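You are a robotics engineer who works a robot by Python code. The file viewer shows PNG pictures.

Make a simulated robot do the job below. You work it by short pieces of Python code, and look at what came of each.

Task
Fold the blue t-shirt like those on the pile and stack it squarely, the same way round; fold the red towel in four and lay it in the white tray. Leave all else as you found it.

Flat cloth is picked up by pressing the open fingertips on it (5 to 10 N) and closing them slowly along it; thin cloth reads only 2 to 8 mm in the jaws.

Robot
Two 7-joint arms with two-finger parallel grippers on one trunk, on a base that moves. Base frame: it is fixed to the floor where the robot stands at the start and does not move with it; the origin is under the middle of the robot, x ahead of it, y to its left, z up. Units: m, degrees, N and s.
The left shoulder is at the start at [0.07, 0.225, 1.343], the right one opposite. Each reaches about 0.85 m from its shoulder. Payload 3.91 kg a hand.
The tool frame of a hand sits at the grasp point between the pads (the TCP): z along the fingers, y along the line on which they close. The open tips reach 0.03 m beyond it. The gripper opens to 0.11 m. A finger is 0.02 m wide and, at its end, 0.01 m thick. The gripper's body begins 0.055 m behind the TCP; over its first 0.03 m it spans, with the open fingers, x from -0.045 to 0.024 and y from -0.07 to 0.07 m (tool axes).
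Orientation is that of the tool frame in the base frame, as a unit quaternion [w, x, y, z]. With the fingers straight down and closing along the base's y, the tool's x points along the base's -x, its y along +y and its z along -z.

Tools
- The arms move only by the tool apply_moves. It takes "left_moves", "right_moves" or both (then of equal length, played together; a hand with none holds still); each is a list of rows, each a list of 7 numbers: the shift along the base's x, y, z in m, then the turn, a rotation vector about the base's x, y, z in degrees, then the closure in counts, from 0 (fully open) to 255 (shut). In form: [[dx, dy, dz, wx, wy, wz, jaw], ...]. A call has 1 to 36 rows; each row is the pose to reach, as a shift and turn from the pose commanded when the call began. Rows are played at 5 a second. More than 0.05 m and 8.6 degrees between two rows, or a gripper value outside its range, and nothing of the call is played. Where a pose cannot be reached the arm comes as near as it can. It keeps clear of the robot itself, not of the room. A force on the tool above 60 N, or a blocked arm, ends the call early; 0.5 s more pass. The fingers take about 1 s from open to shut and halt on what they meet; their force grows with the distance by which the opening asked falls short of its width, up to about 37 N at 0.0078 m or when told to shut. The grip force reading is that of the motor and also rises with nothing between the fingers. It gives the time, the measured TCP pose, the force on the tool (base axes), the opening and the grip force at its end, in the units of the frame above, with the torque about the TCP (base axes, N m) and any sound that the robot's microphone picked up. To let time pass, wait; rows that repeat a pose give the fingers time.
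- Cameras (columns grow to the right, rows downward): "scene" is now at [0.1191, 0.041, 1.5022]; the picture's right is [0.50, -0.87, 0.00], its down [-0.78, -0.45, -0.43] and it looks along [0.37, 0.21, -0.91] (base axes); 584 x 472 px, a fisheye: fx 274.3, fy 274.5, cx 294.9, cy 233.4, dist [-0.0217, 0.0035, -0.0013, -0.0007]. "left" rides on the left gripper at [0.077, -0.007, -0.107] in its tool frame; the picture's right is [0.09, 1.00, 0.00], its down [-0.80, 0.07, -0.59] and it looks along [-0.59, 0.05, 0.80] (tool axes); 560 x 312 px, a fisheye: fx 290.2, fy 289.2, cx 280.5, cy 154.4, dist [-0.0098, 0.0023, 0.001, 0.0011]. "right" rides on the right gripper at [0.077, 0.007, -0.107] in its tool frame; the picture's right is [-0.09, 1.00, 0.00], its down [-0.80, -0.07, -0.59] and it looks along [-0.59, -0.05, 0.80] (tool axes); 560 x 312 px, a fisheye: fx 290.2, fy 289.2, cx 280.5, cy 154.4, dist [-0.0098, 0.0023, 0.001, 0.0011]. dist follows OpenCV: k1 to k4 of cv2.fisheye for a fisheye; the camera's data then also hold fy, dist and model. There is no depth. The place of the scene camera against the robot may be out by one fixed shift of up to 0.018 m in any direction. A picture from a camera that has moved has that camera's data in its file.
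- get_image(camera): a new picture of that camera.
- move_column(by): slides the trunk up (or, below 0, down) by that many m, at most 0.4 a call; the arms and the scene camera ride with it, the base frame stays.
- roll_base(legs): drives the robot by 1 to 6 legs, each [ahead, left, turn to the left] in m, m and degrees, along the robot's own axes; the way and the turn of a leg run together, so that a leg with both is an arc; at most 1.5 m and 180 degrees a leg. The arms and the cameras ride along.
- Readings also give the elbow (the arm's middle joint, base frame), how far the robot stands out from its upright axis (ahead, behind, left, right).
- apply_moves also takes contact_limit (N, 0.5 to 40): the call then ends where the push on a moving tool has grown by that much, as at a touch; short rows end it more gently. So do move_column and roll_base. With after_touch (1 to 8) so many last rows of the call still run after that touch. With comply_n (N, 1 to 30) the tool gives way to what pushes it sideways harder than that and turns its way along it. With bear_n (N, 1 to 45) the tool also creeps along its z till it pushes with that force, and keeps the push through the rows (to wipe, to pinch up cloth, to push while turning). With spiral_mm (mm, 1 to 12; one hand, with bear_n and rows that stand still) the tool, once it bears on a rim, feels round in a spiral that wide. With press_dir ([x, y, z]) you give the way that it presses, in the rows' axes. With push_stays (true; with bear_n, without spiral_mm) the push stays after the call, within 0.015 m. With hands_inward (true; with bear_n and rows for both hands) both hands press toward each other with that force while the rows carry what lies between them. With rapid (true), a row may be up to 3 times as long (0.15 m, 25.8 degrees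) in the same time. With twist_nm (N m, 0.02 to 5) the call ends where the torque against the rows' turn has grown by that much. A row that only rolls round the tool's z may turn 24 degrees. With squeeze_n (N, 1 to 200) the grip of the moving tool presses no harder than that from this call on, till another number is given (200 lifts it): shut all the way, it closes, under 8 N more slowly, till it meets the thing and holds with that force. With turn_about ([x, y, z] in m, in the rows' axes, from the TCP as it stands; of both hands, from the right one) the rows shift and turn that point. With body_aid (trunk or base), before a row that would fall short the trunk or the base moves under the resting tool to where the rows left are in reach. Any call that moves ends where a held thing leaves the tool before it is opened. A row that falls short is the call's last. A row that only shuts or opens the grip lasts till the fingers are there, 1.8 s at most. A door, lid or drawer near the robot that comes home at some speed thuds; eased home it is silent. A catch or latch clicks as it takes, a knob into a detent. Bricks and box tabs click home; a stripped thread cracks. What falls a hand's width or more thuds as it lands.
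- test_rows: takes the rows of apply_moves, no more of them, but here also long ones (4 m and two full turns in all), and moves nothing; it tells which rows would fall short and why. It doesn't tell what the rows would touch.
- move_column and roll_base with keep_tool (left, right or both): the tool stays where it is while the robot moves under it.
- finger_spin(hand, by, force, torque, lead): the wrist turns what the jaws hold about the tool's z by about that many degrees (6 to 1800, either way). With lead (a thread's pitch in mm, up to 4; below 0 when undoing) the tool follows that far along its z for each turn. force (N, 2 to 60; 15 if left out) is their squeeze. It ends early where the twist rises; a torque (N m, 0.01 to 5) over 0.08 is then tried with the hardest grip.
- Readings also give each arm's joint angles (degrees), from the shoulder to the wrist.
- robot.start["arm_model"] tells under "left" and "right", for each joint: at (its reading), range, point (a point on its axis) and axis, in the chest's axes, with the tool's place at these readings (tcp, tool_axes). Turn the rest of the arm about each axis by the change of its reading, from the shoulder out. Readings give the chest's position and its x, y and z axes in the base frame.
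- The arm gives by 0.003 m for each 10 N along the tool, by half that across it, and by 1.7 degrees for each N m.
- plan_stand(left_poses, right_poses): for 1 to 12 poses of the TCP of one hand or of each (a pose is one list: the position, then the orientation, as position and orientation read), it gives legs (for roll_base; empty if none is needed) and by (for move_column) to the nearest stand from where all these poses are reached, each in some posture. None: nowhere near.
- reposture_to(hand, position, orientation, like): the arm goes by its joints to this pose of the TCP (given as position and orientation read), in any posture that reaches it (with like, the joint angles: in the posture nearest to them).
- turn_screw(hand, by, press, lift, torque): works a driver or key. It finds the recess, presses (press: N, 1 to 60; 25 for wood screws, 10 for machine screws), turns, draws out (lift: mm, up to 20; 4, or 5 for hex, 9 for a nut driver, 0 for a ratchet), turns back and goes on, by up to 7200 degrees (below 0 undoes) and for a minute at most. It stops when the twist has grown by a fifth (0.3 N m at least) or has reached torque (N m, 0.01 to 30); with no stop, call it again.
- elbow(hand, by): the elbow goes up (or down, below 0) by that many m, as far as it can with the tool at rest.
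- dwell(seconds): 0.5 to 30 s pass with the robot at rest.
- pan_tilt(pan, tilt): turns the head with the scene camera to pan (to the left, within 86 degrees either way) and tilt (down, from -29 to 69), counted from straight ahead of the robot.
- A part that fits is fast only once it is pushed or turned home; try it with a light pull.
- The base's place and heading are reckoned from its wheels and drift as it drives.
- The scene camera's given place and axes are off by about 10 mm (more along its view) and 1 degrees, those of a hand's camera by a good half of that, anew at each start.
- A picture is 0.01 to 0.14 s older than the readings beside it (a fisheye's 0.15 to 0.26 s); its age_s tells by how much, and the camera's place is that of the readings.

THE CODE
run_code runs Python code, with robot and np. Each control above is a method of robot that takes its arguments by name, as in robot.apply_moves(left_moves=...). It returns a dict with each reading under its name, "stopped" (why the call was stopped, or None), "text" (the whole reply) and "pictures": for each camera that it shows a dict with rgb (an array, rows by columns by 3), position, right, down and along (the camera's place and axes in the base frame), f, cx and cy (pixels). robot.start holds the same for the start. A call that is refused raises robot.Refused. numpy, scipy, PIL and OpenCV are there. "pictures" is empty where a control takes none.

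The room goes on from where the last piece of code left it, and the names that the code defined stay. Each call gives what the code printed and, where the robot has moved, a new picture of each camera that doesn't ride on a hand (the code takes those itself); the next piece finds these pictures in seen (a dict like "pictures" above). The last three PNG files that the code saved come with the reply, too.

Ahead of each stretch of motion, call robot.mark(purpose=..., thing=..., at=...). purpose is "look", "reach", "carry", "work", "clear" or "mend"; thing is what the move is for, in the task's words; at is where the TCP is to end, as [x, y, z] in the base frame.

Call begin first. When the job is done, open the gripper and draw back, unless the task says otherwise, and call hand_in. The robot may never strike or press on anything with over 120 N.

Request:
begin()

```text
The code runs in /workdir/runs/start0.
time_s: 0.0
left_position: [0.3419, 0.454, 0.9374]
left_orientation: [-0.001, 0.0, 1.0, -0.001]
left_force: [0.0, 0.0, 0.0]
left_torque: [0.0, 0.0, 0.0]
left_opening: 0.11
left_gripper_force: 0.0
left_joint angles: [-13.7, 83.0, -8.0, 104.3, -70.5, -11.9, 101.9]
left_elbow: [0.08, 0.522, 1.3]
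right_position: [0.3757, 0.0091, 0.9891]
right_orientation: [0.0, 0.002, 1.0, -0.001]
right_force: [0.0, 0.0, 0.0]
right_torque: [0.0, 0.0, 0.0]
right_opening: 0.11
right_gripper_force: 0.1
right_joint angles: [4.6, -2.5, -38.1, 109.9, 1.8, -114.9, 36.7]
right_elbow: [0.109, -0.2, 1.046]
trunk travel left (down, up): [-0.838, 0.102]
robot x, y, heading: [0.0014, -0.0013, -0.1]
stands out: [0.43, 0.26, 0.59, 0.29]
chest position: [0.0034, 0.003, 1.343]
chest axes: [[1.0, 0.0, -0.0026], [0.0, 1.0, -0.0023], [0.0026, 0.0023, 1.0]]
head pan, tilt: [30.0, 64.6]
at 0 s; pictures: scene
```

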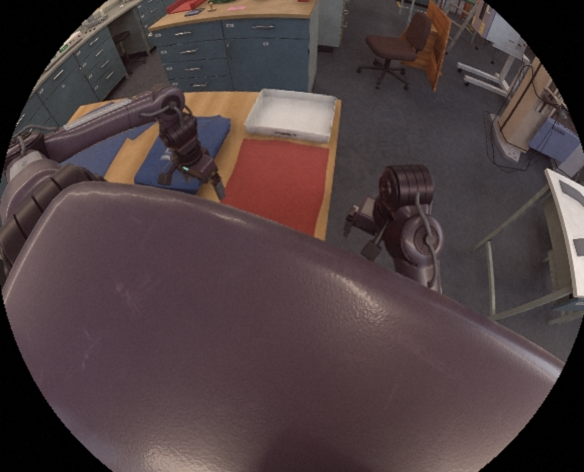

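```python
import time
from PIL import Image
import cv2
s=robot.start
print(s.keys())
for k,v in s.items():
    if k not in('pictures','text'): print(k,v)
for c,p in s['pictures'].items():
    print(c,{k:v for k,v in p.items() if k!='rgb'})
print([m for m in dir(robot) if not m.startswith('_')])
def grab(c):
    r=robot.get_image(camera=c)
    return r['pictures'][c]
def save(p,name,sc=2):
    im=Image.fromarray(p['rgb']); im=im.resize((im.width*sc,im.height*sc),Image.LANCZOS); im.save(name)
P={}
for c in ['scene','left','right']:
    P[c]=grab(c); save(P[c],c+'.png')
    print(c,{k:v for k,v in P[c].items() if k!='rgb'})
```

```text
dict_keys(['stopped', 'text', 'time_s', 'left_position', 'left_orientation', 'left_force', 'left_torque', 'left_opening', 'left_gripper_force', 'left_joint angles', 'left_elbow', 'right_position', 'right_orientation', 'right_force', 'right_torque', 'right_opening', 'right_gripper_force', 'right_joint angles', 'right_elbow', 'trunk travel left (down, up)', 'robot x, y, heading', 'stands out', 'chest position', 'chest axes', 'head pan, tilt', 'pictures', 'arm_model'])
stopped None
time_s 0.0
left_position [0.3419, 0.454, 0.9374]
left_orientation [-0.001, 0.0, 1.0, -0.001]
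left_force [0.0, 0.0, 0.0]
left_torque [0.0, 0.0, 0.0]
left_opening 0.11
left_gripper_force 0.0
left_joint angles [-13.7, 83.0, -8.0, 104.3, -70.5, -11.9, 101.9]
left_elbow [0.08, 0.522, 1.3]
right_position [0.3757, 0.0091, 0.9891]
right_orientation [0.0, 0.002, 1.0, -0.001]
right_force [0.0, 0.0, 0.0]
right_torque [0.0, 0.0, 0.0]
right_opening 0.11
right_gripper_force 0.1
right_joint angles [4.6, -2.5, -38.1, 109.9, 1.8, -114.9, 36.7]
right_elbow [0.109, -0.2, 1.046]
trunk travel left (down, up) [-0.838, 0.102]
robot x, y, heading [0.0014, -0.0013, -0.1]
stands out [0.43, 0.26, 0.59, 0.29]
chest position [0.0034, 0.003, 1.343]
chest axes [[1.0, 0.0, -0.0026], [0.0, 1.0, -0.0023], [0.0026, 0.0023, 1.0]]
head pan, tilt [30.0, 64.6]
arm_model {'left': {'at': [-13.67, 82.99, -8.0, 104.33, -70.45, -11.94, 101.91], 'range': [[-66.0, 170.0], [-23.0, 147.0], [-147.0, 147.0], [2.0, 144.0], [-84.0, 84.0], [-115.0, 115.0], [-172.0, 172.0]], 'point': [[0.0666, 0.152, 0.0007], [0.0666, 0.222, 0.0009], [0.064, 0.3113, -0.0096], [0.0766, 0.5195, -0.0414], [0.3396, 0.4642, -0.1383], [0.3366, 0.4492, -0.2117], [0.3368, 0.4494, -0.2667]], 'axis': [[0.0, -1.0, -0.0023], [0.9723, 0.0005, -0.2338], [0.0286, -0.9928, 0.1165], [-0.3651, -0.1188, -0.9233], [-0.2026, -0.9579, 0.2034], [-0.9784, 0.2065, -0.002], [-0.0027, -0.003, 1.0]], 'slides': [False, False, False, False, False, False, False], 'tcp': [0.3371, 0.4498, -0.4017], 'tool_axes': [[-1.0, 0.0002, -0.0027], [0.0002, 1.0, 0.003], [0.0027, 0.003, -1.0]]}, 'right': {'at': [4.56, -2.47, -38.13, 109.89, 1.84, -114.9, 36.72], 'range': [[-66.0, 170.0], [-23.0, 147.0], [-147.0, 147.0], [2.0, 144.0], [-84.0, 84.0], [-115.0, 115.0], [-172.0, 172.0]], 'point': [[0.0666, -0.158, 0.0], [0.0666, -0.228, -0.0001], [0.0739, -0.2239, -0.0898], [0.1068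, -0.2021, -0.297], [0.3152, -0.0362, -0.1938], [0.3697, 0.0043, -0.1618], [0.37, 0.0044, -0.2168]], 'axis': [[0.0, -1.0, -0.0023], [-0.9966, 0.0002, -0.082], [0.082, 0.0453, -0.9956], [0.6182, -0.7859, 0.0151], [0.343, 0.2524, -0.9048], [0.5952, -0.8036, 0.0015], [0.0051, 0.0019, -1.0]], 'slides': [False, False, False, False, False, False, False], 'tcp': [0.3707, 0.0046, -0.3518], 'tool_axes': [[-1.0, 0.0033, -0.0051], [0.0032, 1.0, 0.002], [0.0051, 0.0019, -1.0]]}}
scene {'position': array([0.1191, 0.041 , 1.5022]), 'right': array([ 4.997e-01, -8.662e-01,  7.000e-04]), 'down': array([-0.7837, -0.4525, -0.4254]), 'along': array([ 0.3688,  0.2121, -0.905 ]), 'f': 274.3, 'cx': 294.9, 'cy': 233.4, 'fy': 274.5, 'dist': array([-0.0217,  0.0035, -0.0013, -0.0007]), 'model': 'fisheye', 'age_s': 0.251}
right {'position': array([0.2984, 0.016 , 1.0959]), 'right': array([ 0.0907,  0.9958, -0.0034]), 'down': array([ 0.8007, -0.0708,  0.5948]), 'along': array([ 0.5921, -0.0567, -0.8038]), 'f': 290.2, 'cx': 280.5, 'cy': 154.4, 'fy': 289.2, 'dist': array([-0.0098,  0.0023,  0.001 ,  0.0011]), 'model': 'fisheye', 'age_s': 0.18}
left {'position': array([0.2645, 0.4463, 1.0446]), 'right': array([-0.0882,  0.9961, -0.0019]), 'down': array([0.8022, 0.0723, 0.5927]), 'along': array([ 0.5905,  0.0507, -0.8055]), 'f': 290.2, 'cx': 280.5, 'cy': 154.4, 'fy': 289.2, 'dist': array([-0.0098,  0.0023,  0.001 ,  0.0011]), 'model': 'fisheye', 'age_s': 0.184}
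['Refused', 'start']
scene {'position': array([0.1191, 0.041 , 1.5022]), 'right': array([ 4.997e-01, -8.662e-01,  7.000e-04]), 'down': array([-0.7837, -0.4525, -0.4254]), 'along': array([ 0.3688,  0.2121, -0.905 ]), 'f': 274.3, 'cx': 294.9, 'cy': 233.4, 'fy': 274.5, 'dist': array([-0.0217,  0.0035, -0.0013, -0.0007]), 'model': 'fisheye', 'age_s': 0.251}
left {'position': array([0.2645, 0.4463, 1.0446]), 'right': array([-0.0882,  0.9961, -0.0019]), 'down': array([0.8022, 0.0723, 0.5927]), 'along': array([ 0.5905,  0.0507, -0.8055]), 'f': 290.2, 'cx': 280.5, 'cy': 154.4, 'fy': 289.2, 'dist': array([-0.0098,  0.0023,  0.001 ,  0.0011]), 'model': 'fisheye', 'age_s': 0.184}
right {'position': array([0.2984, 0.016 , 1.0959]), 'right': array([ 0.0907,  0.9958, -0.0034]), 'down': array([ 0.8007, -0.0708,  0.5948]), 'along': array([ 0.5921, -0.0567, -0.8038]), 'f': 290.2, 'cx': 280.5, 'cy': 154.4, 'fy': 289.2, 'dist': array([-0.0098,  0.0023,  0.001 ,  0.0011]), 'model': 'fisheye', 'age_s': 0.18}
at 0 s; pictures: scene.png, left.png, right.png
```

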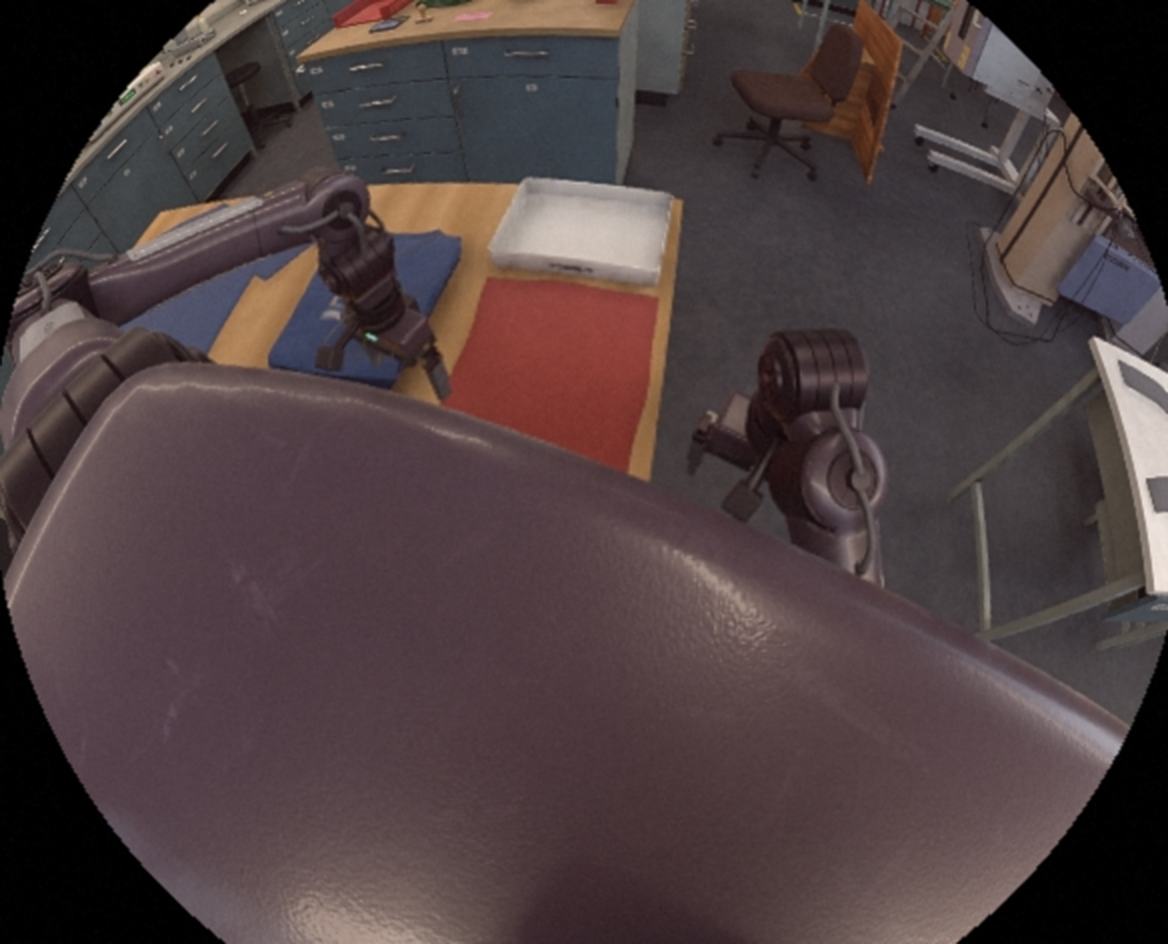

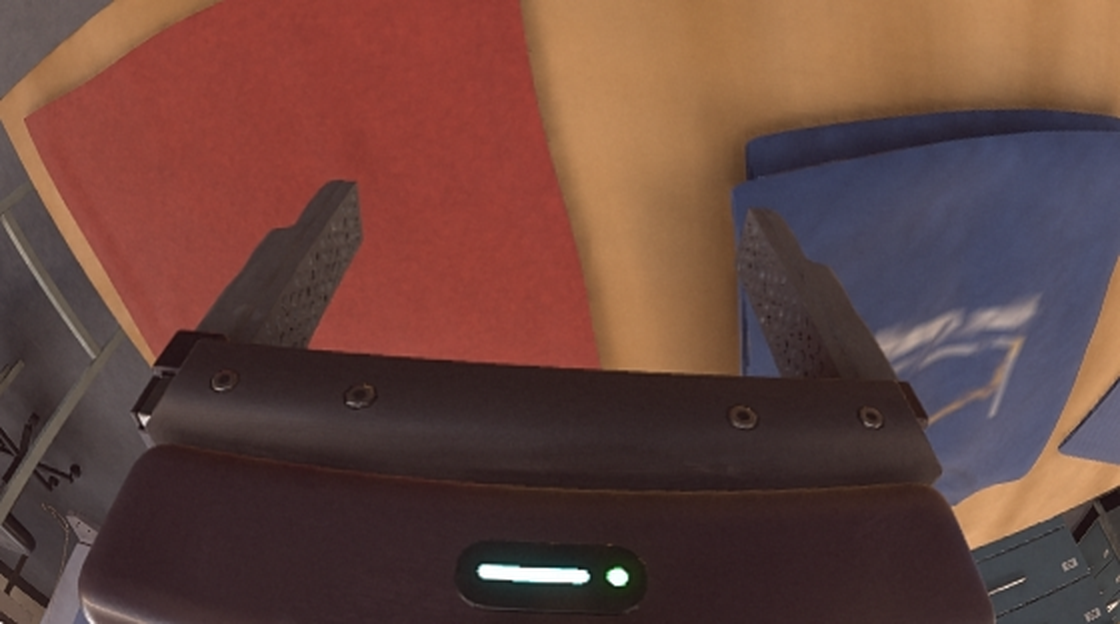

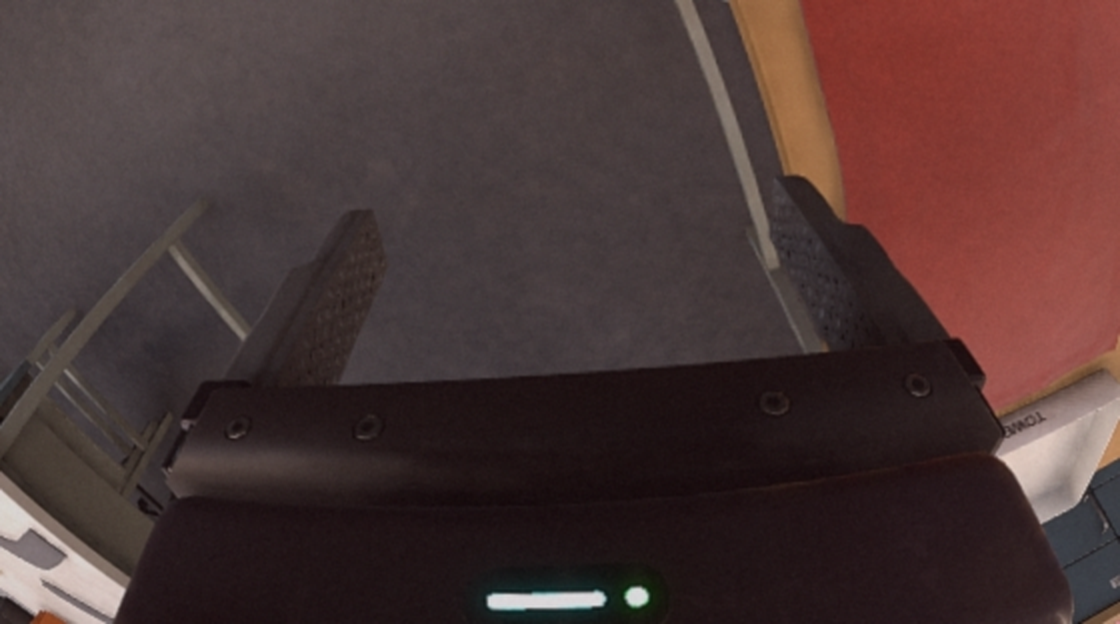

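```python
from scipy.spatial.transform import Rotation as R
from PIL import ImageDraw
def ray(p,u,v):
    x=(u-p['cx'])/p['f']; y=(v-p['cy'])/p['fy']
    td=np.hypot(x,y); k=p['dist']; t=td
    for _ in range(20):
        f=t*(1+k[0]*t**2+k[1]*t**4+k[2]*t**6+k[3]*t**8)-td
        df=1+3*k[0]*t**2+5*k[1]*t**4+7*k[2]*t**6+9*k[3]*t**8
        t-=f/df
    s=np.sin(t)/max(td,1e-9)
    return p['right']*x*s+p['down']*y*s+p['along']*np.cos(t)
def onz(p,u,v,z):
    d=ray(p,u,v); return p['position']+d*(z-p['position'][2])/d[2]
def proj(p,X):
    X=np.asarray(X,float); d=X-p['position']
    x=d@p['right']; y=d@p['down']; z=d@p['along']
    r=np.hypot(x,y); t=np.arctan2(r,z); k=p['dist']
    td=t*(1+k[0]*t**2+k[1]*t**4+k[2]*t**6+k[3]*t**8)
    s=td/np.maximum(r,1e-9)
    return np.stack([p['cx']+p['f']*x*s,p['cy']+p['fy']*y*s],-1)
def tri(obs):
    A=np.zeros((3,3));b=np.zeros(3)
    for p,u,v in obs:
        d=ray(p,u,v);M=np.eye(3)-np.outer(d,d);A+=M;b+=M@p['position']
    X=np.linalg.solve(A,b)
    return X,[np.round(proj(p,X)-[u,v],1) for p,u,v in obs]
def ortho(p,z,xr,yr,res=0.001,grid=0.1,name=None,T=None):
    # up = +x, left = +y ; T optional (origin xy, angle deg) frame
    xs=np.arange(xr[1],xr[0],-res); ys=np.arange(yr[1],yr[0],-res)
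    Xg,Yg=np.meshgrid(xs,ys,indexing='ij')
    if T is not None:
        a=np.radians(T[1]); Xw=T[0][0]+np.cos(a)*Xg-np.sin(a)*Yg; Yw=T[0][1]+np.sin(a)*Xg+np.cos(a)*Yg
    else: Xw,Yw=Xg,Yg
    uv=proj(p,np.stack([Xw,Yw,np.full_like(Xg,z)],-1)).astype(np.float32)
    im=cv2.remap(p['rgb'],uv[...,0],uv[...,1],cv2.INTER_CUBIC)
    I=Image.fromarray(im)
    if grid:
        D=ImageDraw.Draw(I,'RGBA')
        for x in np.arange(np.ceil(xr[0]/grid)*grid,xr[1],grid):
            r=(xr[1]-x)/res; D.line([(0,r),(I.width,r)],fill=(255,255,255,60)); D.text((2,r),'%.2f'%x,fill=(255,255,0,255))
        for y in np.arange(np.ceil(yr[0]/grid)*grid,yr[1],grid):
            c=(yr[1]-y)/res; D.line([(c,0),(c,I.height)],fill=(255,255,255,60)); D.text((c+2,2),'%.2f'%y,fill=(255,255,0,255))
    if name: I.save(name)
    return I
for z in (0.70,0.75,0.8,0.85):
    print(z,[np.round(onz(P['scene'],u/2,v/2,z)[:2],3) for u,v in [(682,200),(650,480),(160,212),(486,279),(658,297)]])
    print('   L',[np.round(onz(P['left'],u/2,v/2,z)[:2],3) for u,v in [(25,120),(0,102),(748,142),(735,188)]])
ortho(P['scene'],0.78,(-0.2,1.3),(-0.2,1.6),0.0015,name='o1.png')
ortho(P['left'],0.78,(-0.2,1.3),(-0.2,1.6),0.0015,name='o2.png')
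ortho(P['right'],0.78,(-0.2,1.3),(-0.2,1.6),0.0015,name='o3.png')
```

```text
0.7 [array([1.166, 0.39 ]), array([0.474, 0.134]), array([0.546, 2.006]), array([0.709, 0.628]), array([0.836, 0.298])]
   L [array([0.363, 0.008]), array([ 0.343, -0.024]), array([0.373, 0.576]), array([0.407, 0.574])]
0.75 [array([1.101, 0.368]), array([0.452, 0.128]), array([0.519, 1.883]), array([0.672, 0.591]), array([0.791, 0.282])]
   L [array([0.348, 0.071]), array([0.331, 0.044]), array([0.358, 0.557]), array([0.386, 0.556])]
0.8 [array([1.036, 0.347]), array([0.43 , 0.122]), array([0.493, 1.761]), array([0.636, 0.554]), array([0.746, 0.266])]
   L [array([0.334, 0.135]), array([0.32 , 0.113]), array([0.342, 0.538]), array([0.366, 0.537])]
0.85 [array([0.971, 0.325]), array([0.408, 0.116]), array([0.466, 1.638]), array([0.599, 0.518]), array([0.702, 0.25 ])]
   L [array([0.32 , 0.199]), array([0.309, 0.181]), array([0.326, 0.519]), array([0.345, 0.519])]
at 0 s; pictures: o1.png, o2.png, o3.png
```

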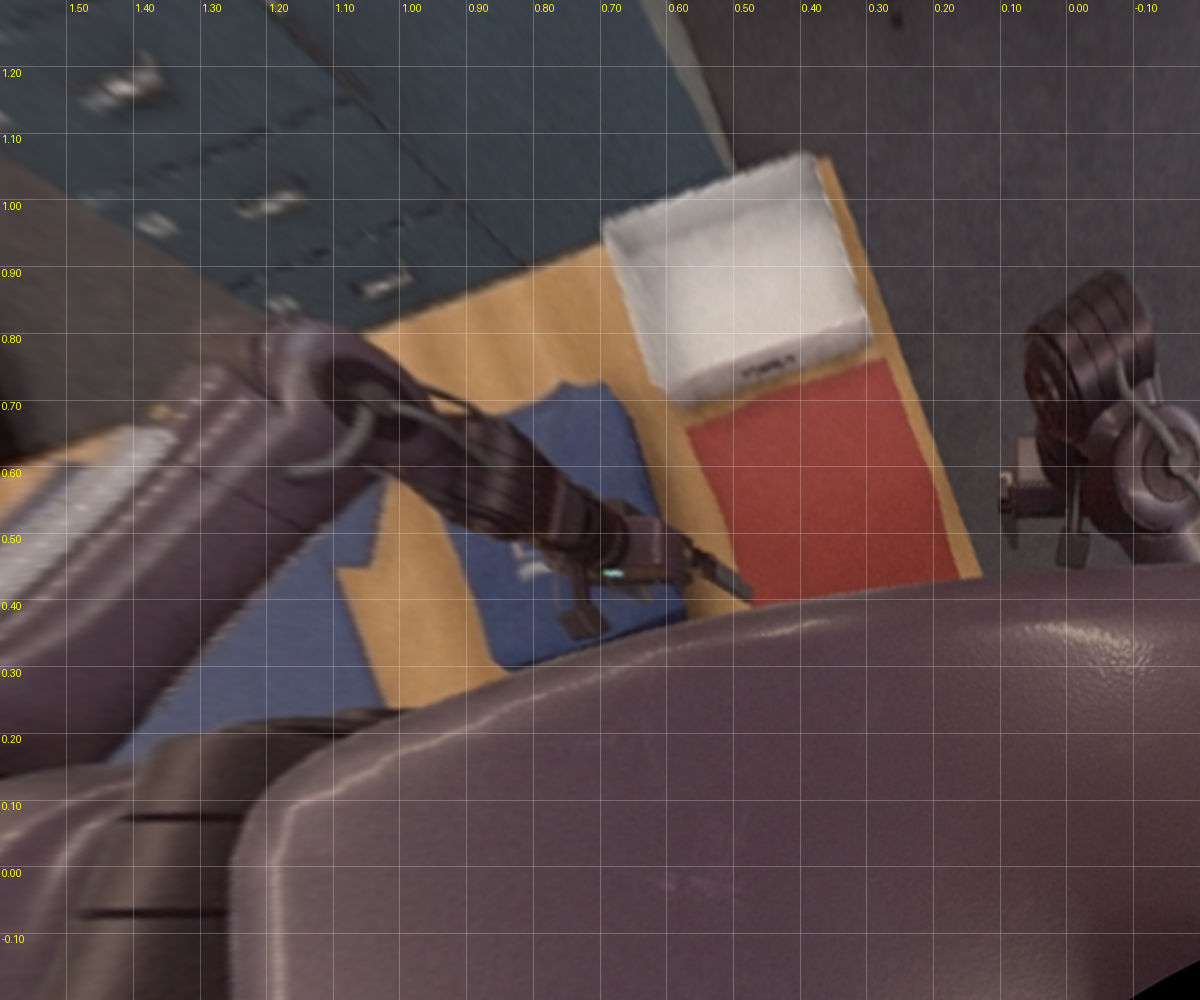

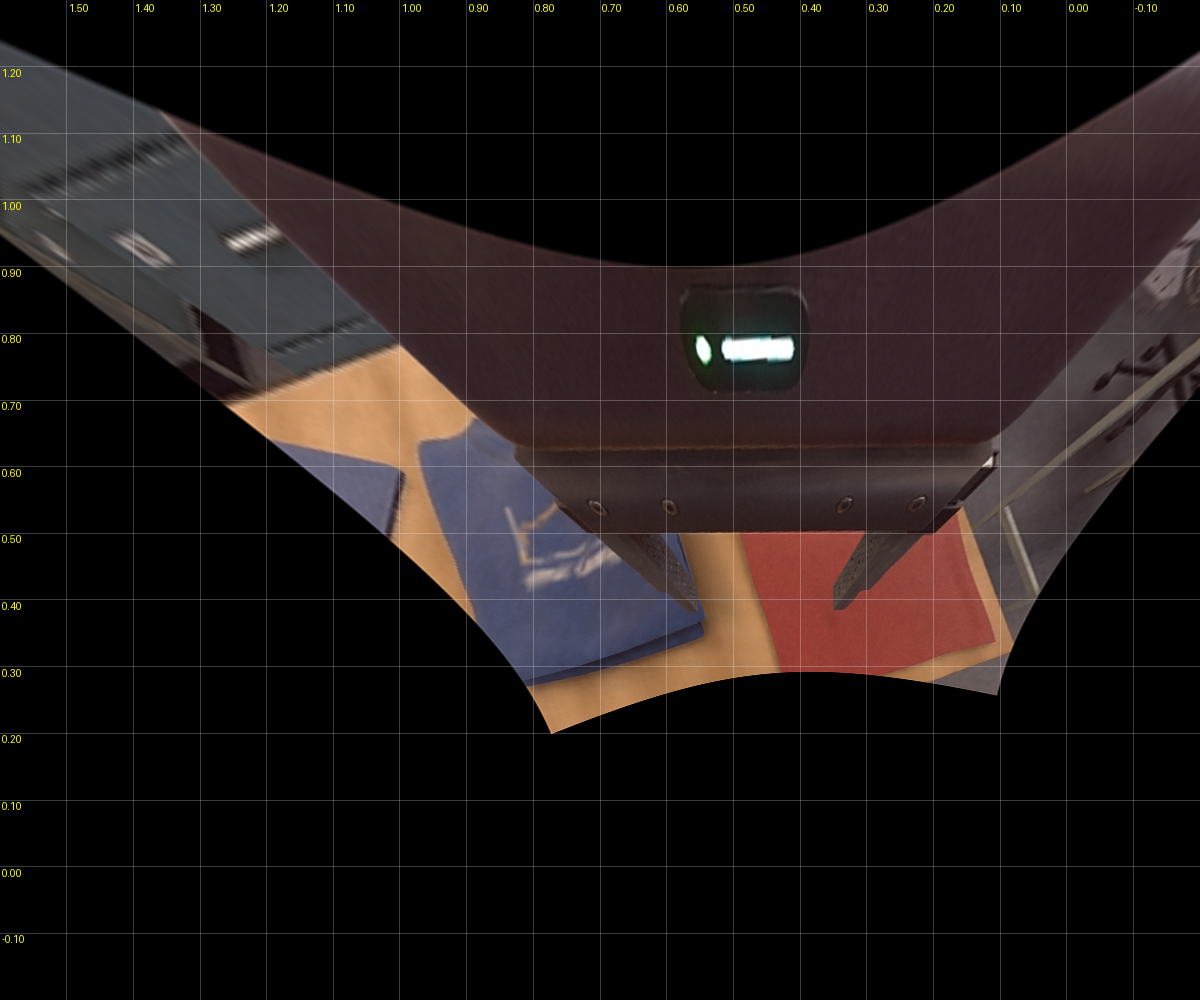

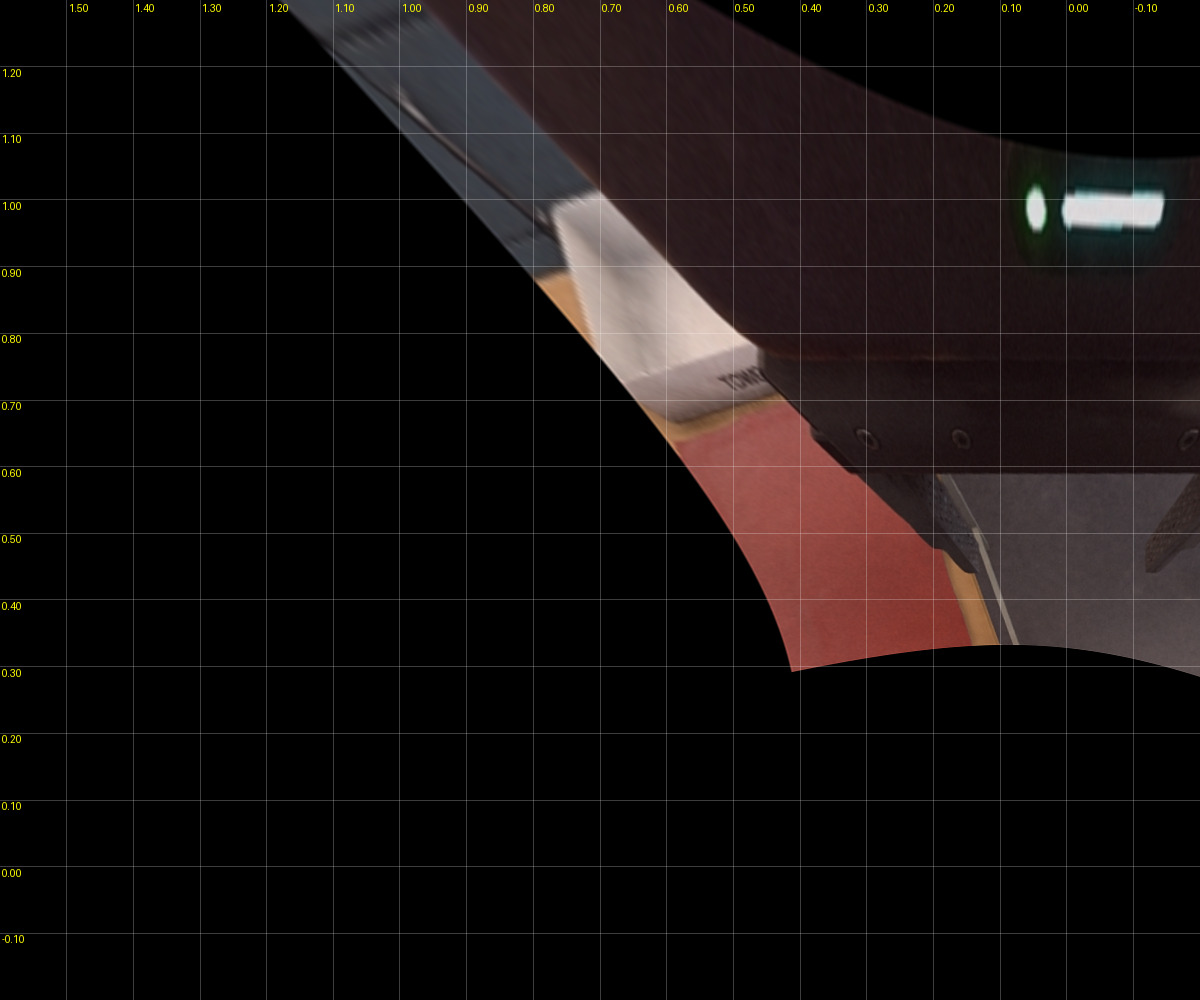

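```python
robot.mark(purpose="look",thing="blue t-shirt and the way along the table",at=[0.3419,0.454,0.9374])
r=robot.pan_tilt(pan=78,tilt=42)
print(r['text'])
p1=grab('scene'); save(p1,'s.png')
ortho(p1,0.795,(-0.6,1.3),(-0.2,2.0),0.002,name='o1.png')
```

```text
time_s: 1.6
left_position: [0.342, 0.4538, 0.9371]
left_orientation: [-0.002, 0.0, 1.0, -0.001]
left_force: [-0.1, 0.2, 0.2]
left_torque: [-0.01, 0.0, 0.02]
left_opening: 0.11
left_gripper_force: 0.1
left_joint angles: [-13.4, 82.7, -8.1, 104.2, -70.7, -12.0, 101.8]
left_elbow: [0.08, 0.522, 1.299]
right_position: [0.3757, 0.0087, 0.9889]
right_orientation: [-0.001, 0.002, 1.0, -0.002]
right_force: [0.2, 0.0, -0.3]
right_torque: [0.03, 0.03, 0.04]
right_opening: 0.11
right_gripper_force: 0.0
right_joint angles: [4.6, -2.5, -38.1, 109.9, 1.8, -115.0, 36.7]
right_elbow: [0.109, -0.2, 1.046]
trunk travel left (down, up): [-0.838, 0.102]
robot x, y, heading: [0.0014, -0.0013, -0.1]
stands out: [0.43, 0.26, 0.59, 0.28]
chest position: [0.0034, 0.0031, 1.343]
chest axes: [[1.0, 0.0, -0.0026], [0.0, 1.0, -0.0023], [0.0026, 0.0023, 1.0]]
head pan, tilt: [78.0, 41.9]
at 2 s; pictures: scene, s.png, o1.png
```

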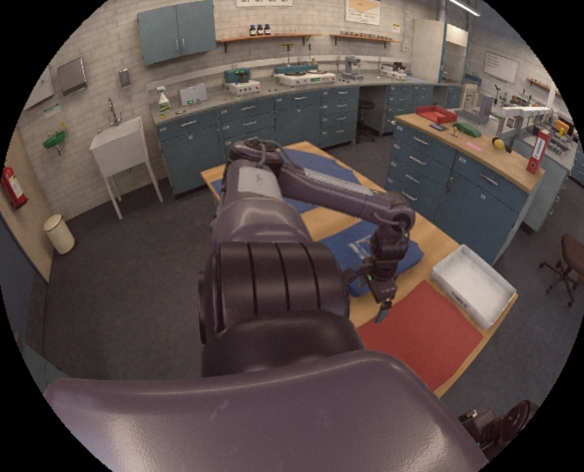

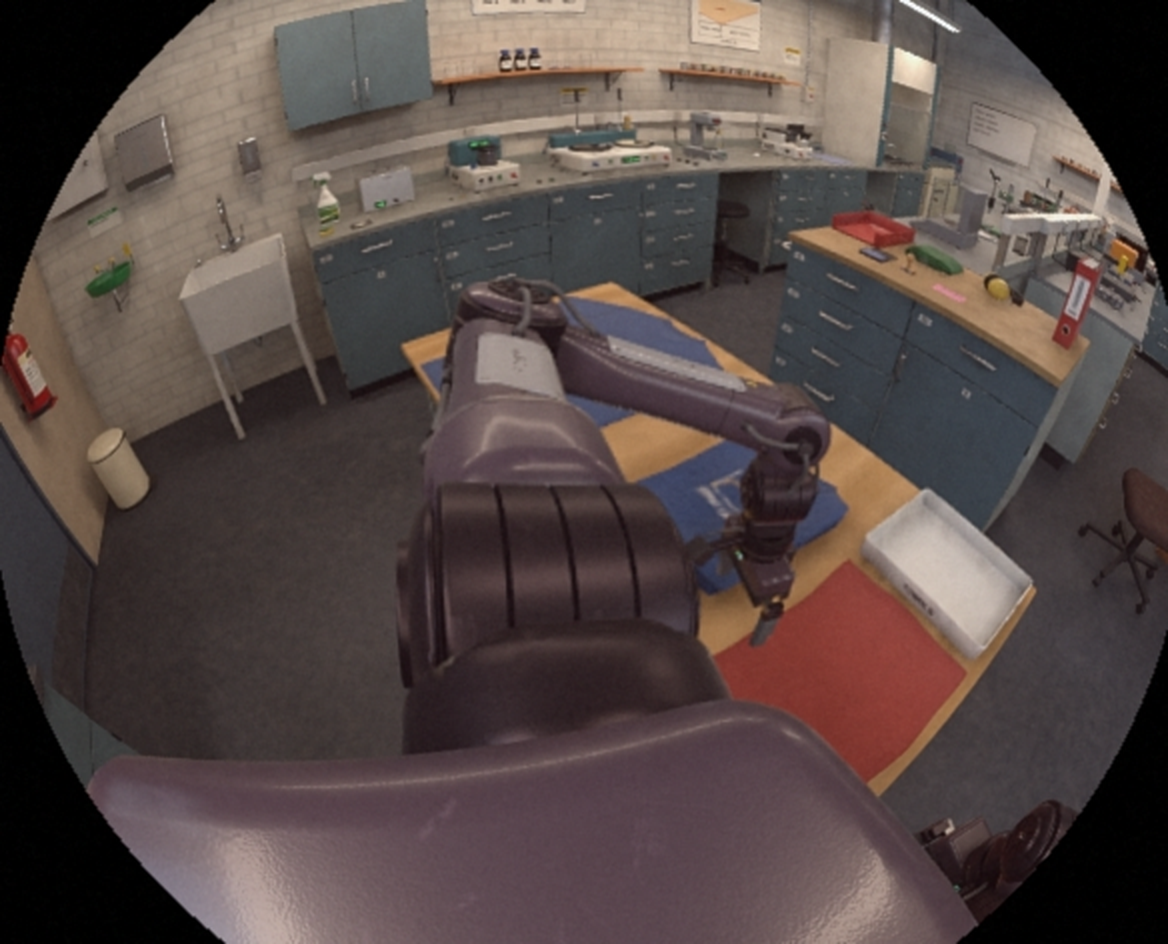

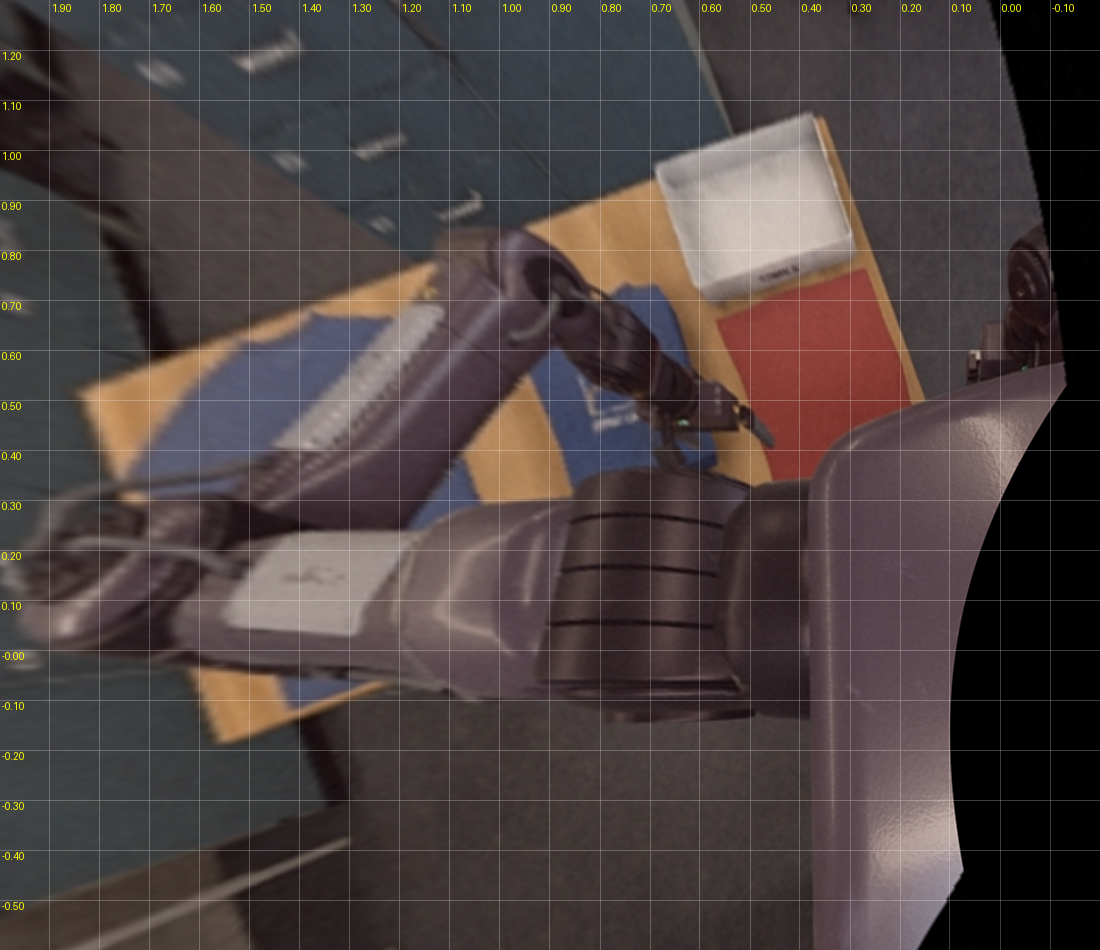

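```python
print([np.round(onz(p1,u/2,v/2,0),2) for u,v in [(95,565),(90,700),(120,505),(240,435),(352,392),(645,300),(990,525),(780,385)]])
TH=20.0; C0=np.array([0.335,0.10])
def t2b(u,v,z=None):
    a=np.radians(TH); q=C0+u*np.array([np.cos(a),np.sin(a)])+v*np.array([-np.sin(a),np.cos(a)])
    return q if z is None else np.array([q[0],q[1],z])
def b2t(q):
    a=np.radians(TH); d=np.array(q[:2])-C0
    return np.array([d@[np.cos(a),np.sin(a)],d@[-np.sin(a),np.cos(a)]])
Rd=R.from_quat([0,1,0,0])
def quat(Rm):
    q=Rm.as_quat(); return [q[3],q[0],q[1],q[2]]
def rot(q): return R.from_quat([q[1],q[2],q[3],q[0]])
def down(yaw): return R.from_euler('z',yaw,degrees=True)*Rd
for u in (0.3,0.4,0.5,0.6,0.68):
    try:
        r=robot.plan_stand(left_poses=[list(t2b(u,1.3,0.83))+quat(down(TH)),list(t2b(0.1,1.3,0.83))+quat(down(TH))],right_poses=[list(t2b(u,1.0,0.83))+quat(down(TH))])
        print(u,r['text'])
    except Exception as e: print(u,e)
```

```text
[array([-2.04,  1.59,  0.  ]), array([-1.76,  0.86,  0.  ]), array([-2.05,  2.  ,  0.  ]), array([-1.35,  2.42,  0.  ]), array([-0.71,  2.64,  0.  ]), array([1.13, 3.32, 0.  ]), array([2.13, 1.01, 0.  ]), array([1.55, 2.2 , 0.  ])]
0.3 legs: [[0.0, 0.975, 0.0], [0.0, 0.0, 15.0]]
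by: 0.0
0.4 legs: [[0.0, 1.05, 0.0], [0.0, 0.0, 15.0]]
by: 0.0
0.5 legs: [[0.0, 1.05, 0.0], [0.0, 0.0, 30.0]]
by: -0.1
0.6 legs: [[0.0, 1.05, 0.0], [0.0, 0.0, 30.0]]
by: -0.1
0.68 legs: None
by: None
at 2 s; pictures: scene
```

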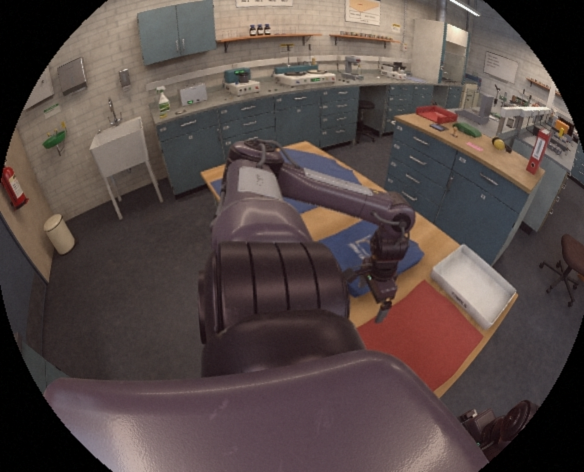

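```python
T=(C0,TH)
ortho(P['left'],0.825,(-0.05,0.8),(0.2,1.1),0.001,name='o2.png',T=T)
ortho(p1,0.80,(-0.1,0.85),(-0.1,1.7),0.0015,name='o1.png',T=T)
im=Image.fromarray(p1['rgb']).crop((290,190,450,320)).resize((1120,910),Image.LANCZOS); im.save('c.png')
```

```text
at 2 s; pictures: o2.png, o1.png, c.png
```

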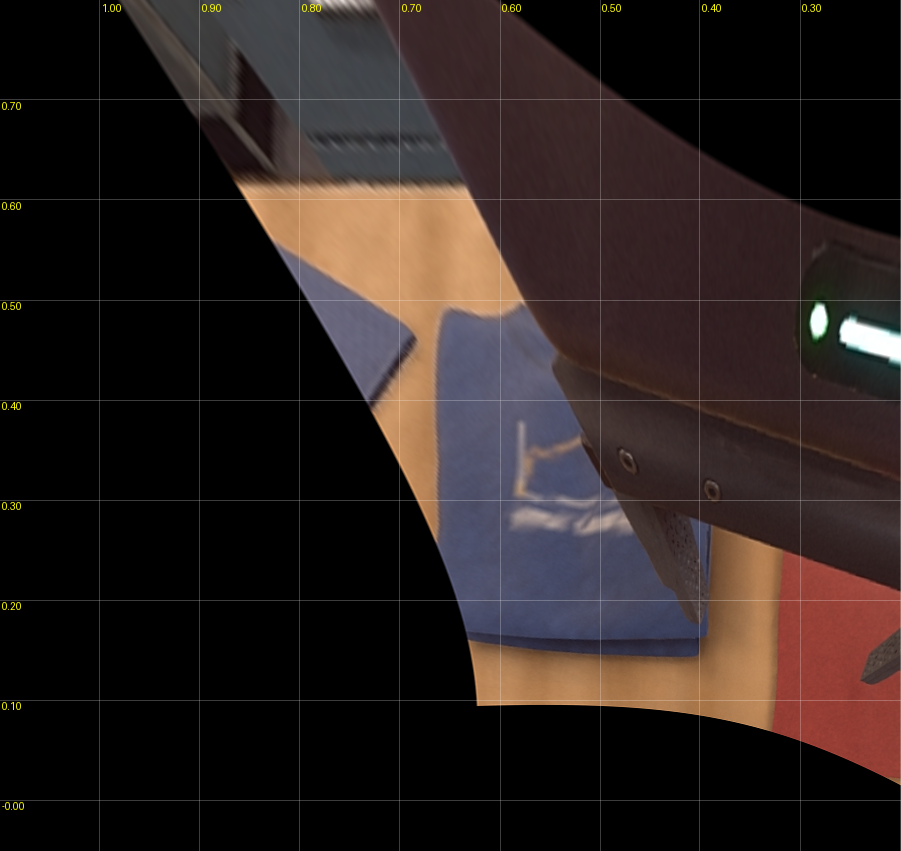

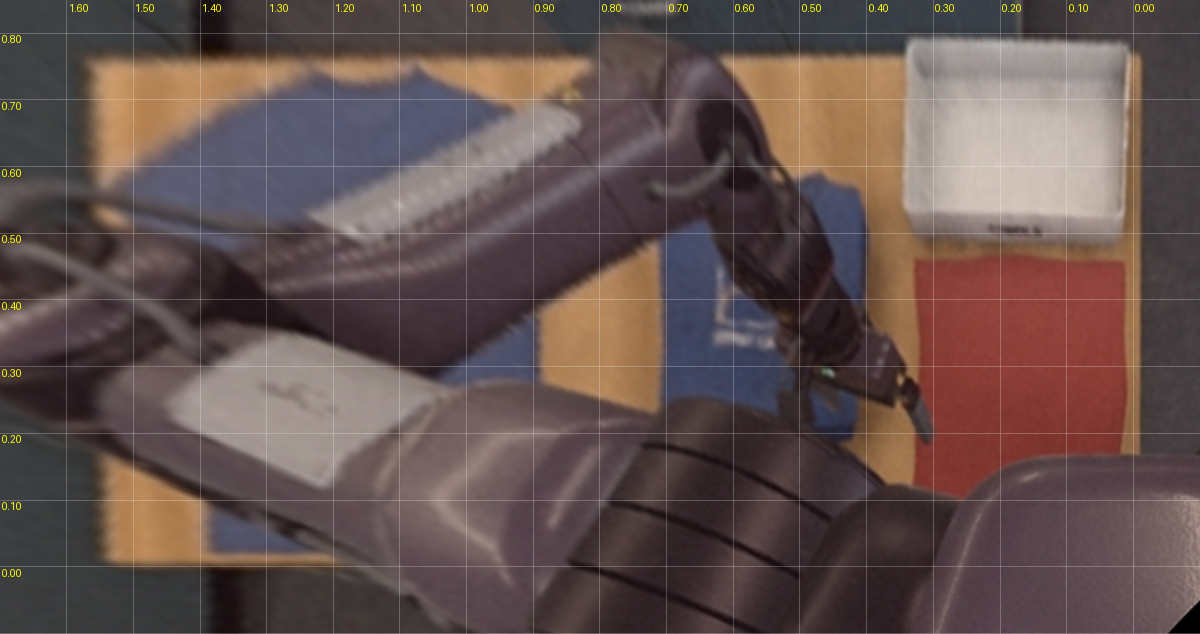

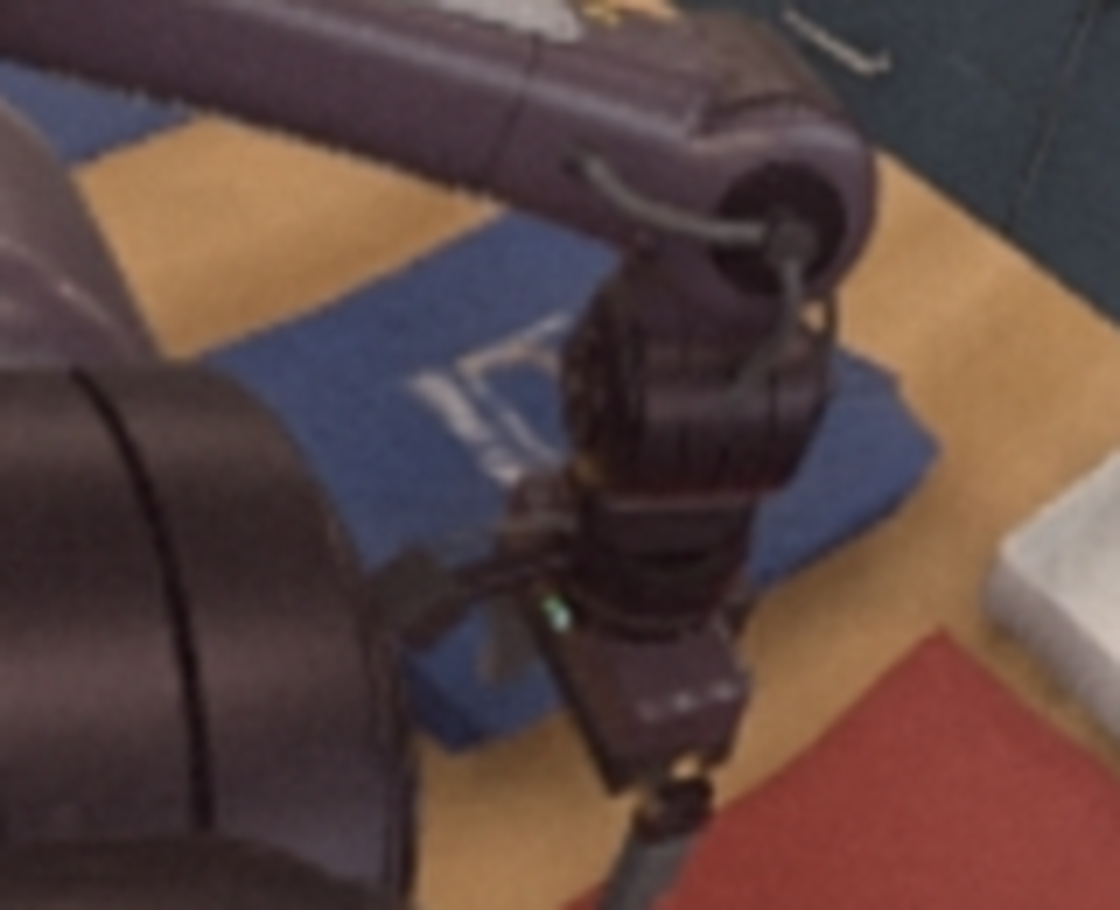

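```python
def se2_leg(cur,tgt):
    # constant-twist leg from cur (x,y,deg) to tgt
    dth=np.radians(tgt[2]-cur[2]); a=np.radians(cur[2])
    d=np.array(tgt[:2])-np.array(cur[:2]); d=np.array([[np.cos(a),np.sin(a)],[-np.sin(a),np.cos(a)]])@d
    if abs(dth)<1e-6: return [float(d[0]),float(d[1]),0.0]
    V=np.array([[np.sin(dth),-(1-np.cos(dth))],[1-np.cos(dth),np.sin(dth)]])/dth
    w=np.linalg.solve(V,d); return [float(w[0]),float(w[1]),float(np.degrees(dth))]
cur=r0=robot.start['robot x, y, heading']
w1=list(t2b(-0.50,0.25))+[TH]; w2=list(t2b(-0.50,1.12))+[TH]
legs=[se2_leg(cur,w1),se2_leg(w1,w2)]; print(legs,w1,w2)
robot.mark(purpose="reach",thing="blue t-shirt",at=[float(x) for x in t2b(-0.12,1.13,0.99)])
r=robot.roll_base(legs=legs)
print(r['text'])
robot.mark(purpose="look",thing="blue t-shirt and the pile",at=r['right_position'])
r=robot.pan_tilt(pan=-8,tilt=50)
p2=grab('scene'); save(p2,'s.png')
ortho(p2,0.80,(-0.1,0.85),(-0.1,1.7),0.0015,name='o1.png',T=T)
```

```text
[[-0.19084613723056817, 0.20207886522359594, 20.1], [-3.172569872028436e-17, 0.8700000000000002, 0.0]] [np.float64(-0.22035134622437136), np.float64(0.16391308353364276), 20.0] [np.float64(-0.5179088709177032), np.float64(0.9814456636173832), 20.0]
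time_s: 8.8
left_position: [-0.3436, 1.514, 0.9377]
left_orientation: [-0.002, -0.171, 0.985, -0.001]
left_force: [-0.1, -0.8, 0.7]
left_torque: [0.11, 0.13, -0.04]
left_opening: 0.11
left_gripper_force: 0.1
left_joint angles: [-13.3, 82.7, -8.1, 104.3, -70.8, -12.1, 101.9]
left_elbow: [-0.614, 1.491, 1.299]
right_position: [-0.1614, 1.1069, 0.989]
right_orientation: [-0.001, -0.17, 0.985, -0.002]
right_force: [-0.4, -0.3, 0.6]
right_torque: [0.15, -0.2, 0.02]
right_opening: 0.11
right_gripper_force: 0.0
right_joint angles: [4.6, -2.5, -38.1, 109.9, 1.8, -115.0, 36.7]
right_elbow: [-0.342, 0.821, 1.046]
trunk travel left (down, up): [-0.838, 0.102]
robot x, y, heading: [-0.5134, 0.9698, 19.7]
stands out: [0.43, 0.26, 0.59, 0.29]
chest position: [-0.5099, 0.9755, 1.343]
chest axes: [[0.9411, 0.3381, -0.0025], [-0.3381, 0.9411, -0.0016], [0.0018, 0.0023, 1.0]]
head pan, tilt: [78.0, 41.9]
at 11 s; pictures: scene, s.png, o1.png
```

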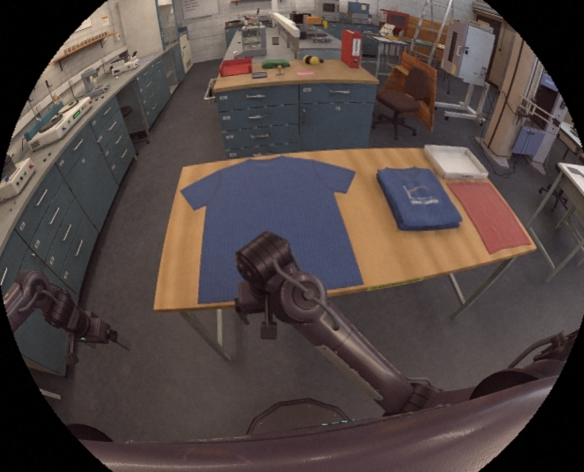

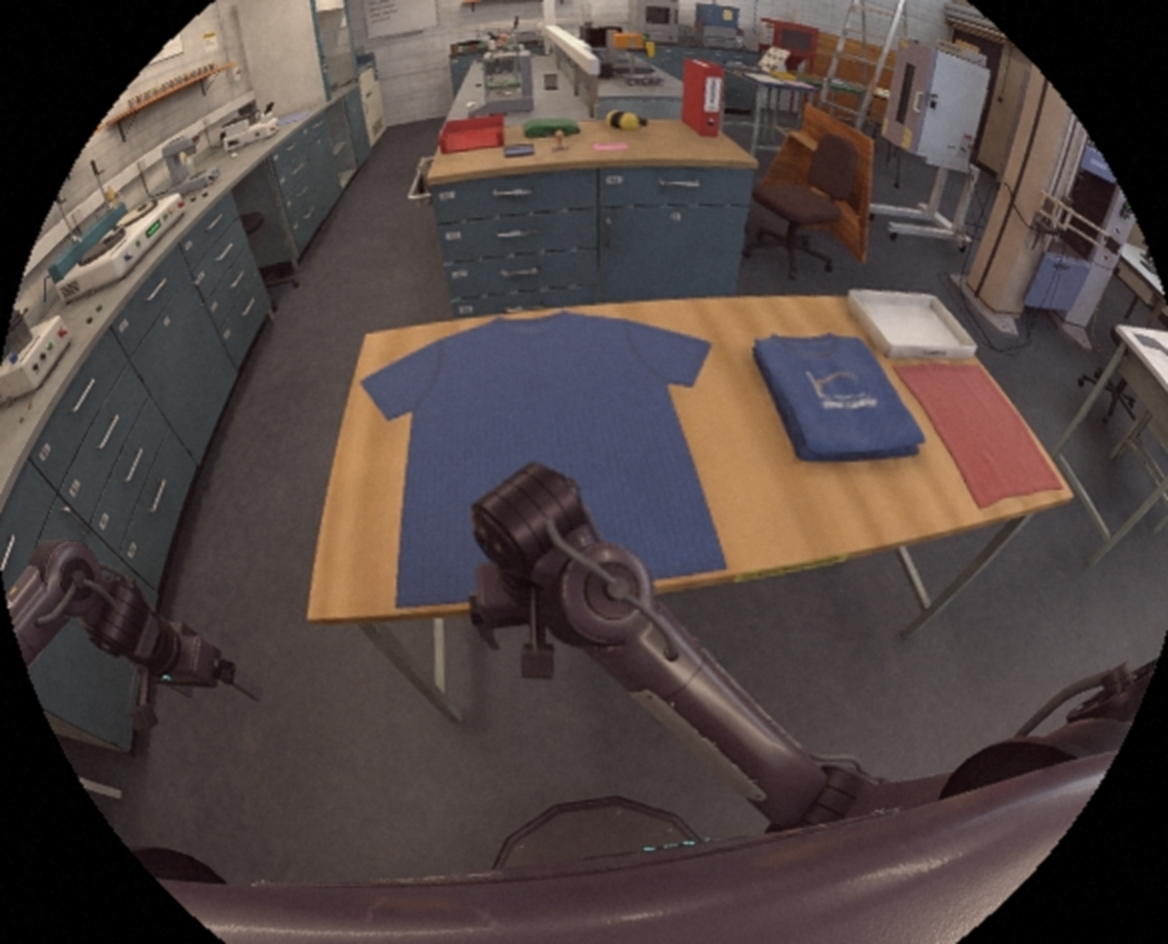

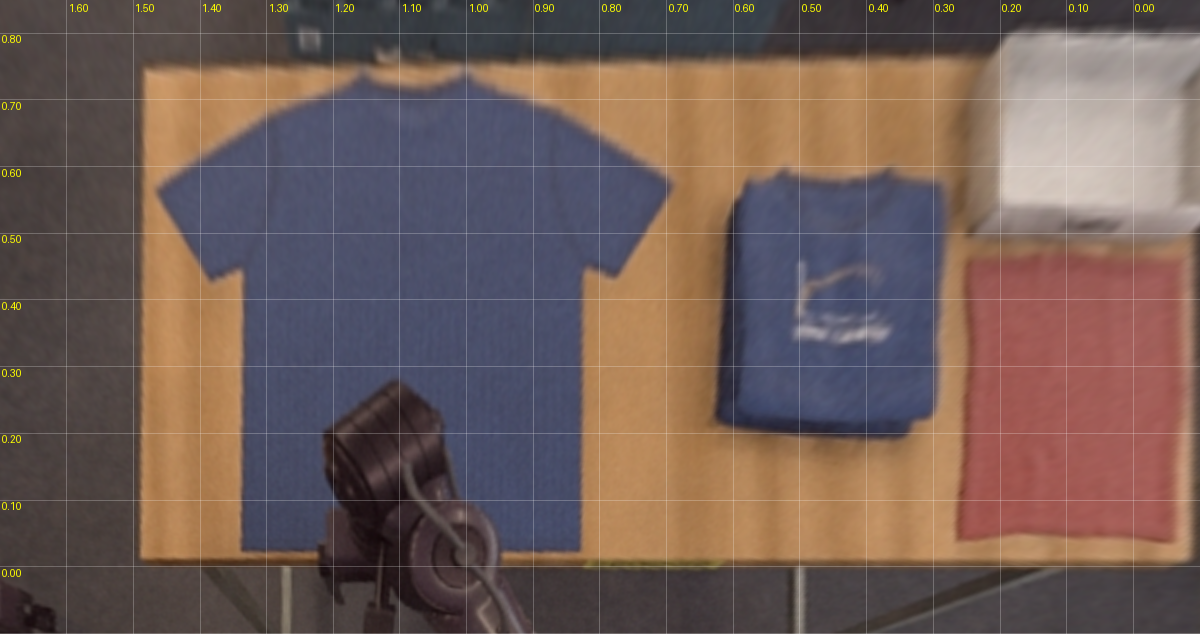

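```python
st2=r
print(r['text'])
print({k:v for k,v in p2.items() if k!='rgb'})
l2=grab('left'); r2=grab('right')
def avg(c,n=6):
    ps=[grab(c) for _ in range(n)]
    p=dict(ps[-1]); p['rgb']=np.mean([q['rgb'].astype(float) for q in ps],0).round().astype(np.uint8); return p
p2=avg('scene')
def crop(p,box,sc,name):
    im=Image.fromarray(p['rgb']).crop(box); im=im.resize((im.width*sc,im.height*sc),Image.LANCZOS); im.save(name); return im
crop(p2,(350,135,560,310),6,'c.png')
save(l2,'left.png'); save(r2,'right.png')
```

```text
time_s: 10.8
left_position: [-0.344, 1.515, 0.9371]
left_orientation: [-0.002, -0.171, 0.985, -0.001]
left_force: [0.5, 0.1, 0.6]
left_torque: [0.03, 0.12, -0.04]
left_opening: 0.11
left_gripper_force: 0.0
left_joint angles: [-13.4, 82.7, -8.1, 104.2, -70.7, -12.0, 101.8]
left_elbow: [-0.614, 1.491, 1.299]
right_position: [-0.1617, 1.1081, 0.9891]
right_orientation: [-0.001, -0.17, 0.985, -0.002]
right_force: [-0.1, 0.0, 0.8]
right_torque: [0.09, -0.2, 0.01]
right_opening: 0.11
right_gripper_force: 0.1
right_joint angles: [4.6, -2.5, -38.2, 109.8, 1.8, -115.0, 36.7]
right_elbow: [-0.341, 0.822, 1.046]
trunk travel left (down, up): [-0.838, 0.102]
robot x, y, heading: [-0.5134, 0.9698, 19.7]
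stands out: [0.43, 0.26, 0.59, 0.29]
chest position: [-0.51, 0.9763, 1.343]
chest axes: [[0.9411, 0.3381, -0.0026], [-0.3381, 0.9411, -0.0022], [0.0017, 0.003, 1.0]]
head pan, tilt: [-8.1, 49.9]
{'position': array([-0.3663,  1.0136,  1.5247]), 'right': array([ 0.2027, -0.9792,  0.0026]), 'down': array([-0.7503, -0.157 , -0.6422]), 'along': array([ 0.6293,  0.1282, -0.7665]), 'f': 274.3, 'cx': 294.9, 'cy': 233.4, 'fy': 274.5, 'dist': array([-0.0217,  0.0035, -0.0013, -0.0007]), 'model': 'fisheye', 'age_s': 0.249}
at 11 s; pictures: c.png, left.png, right.png
```

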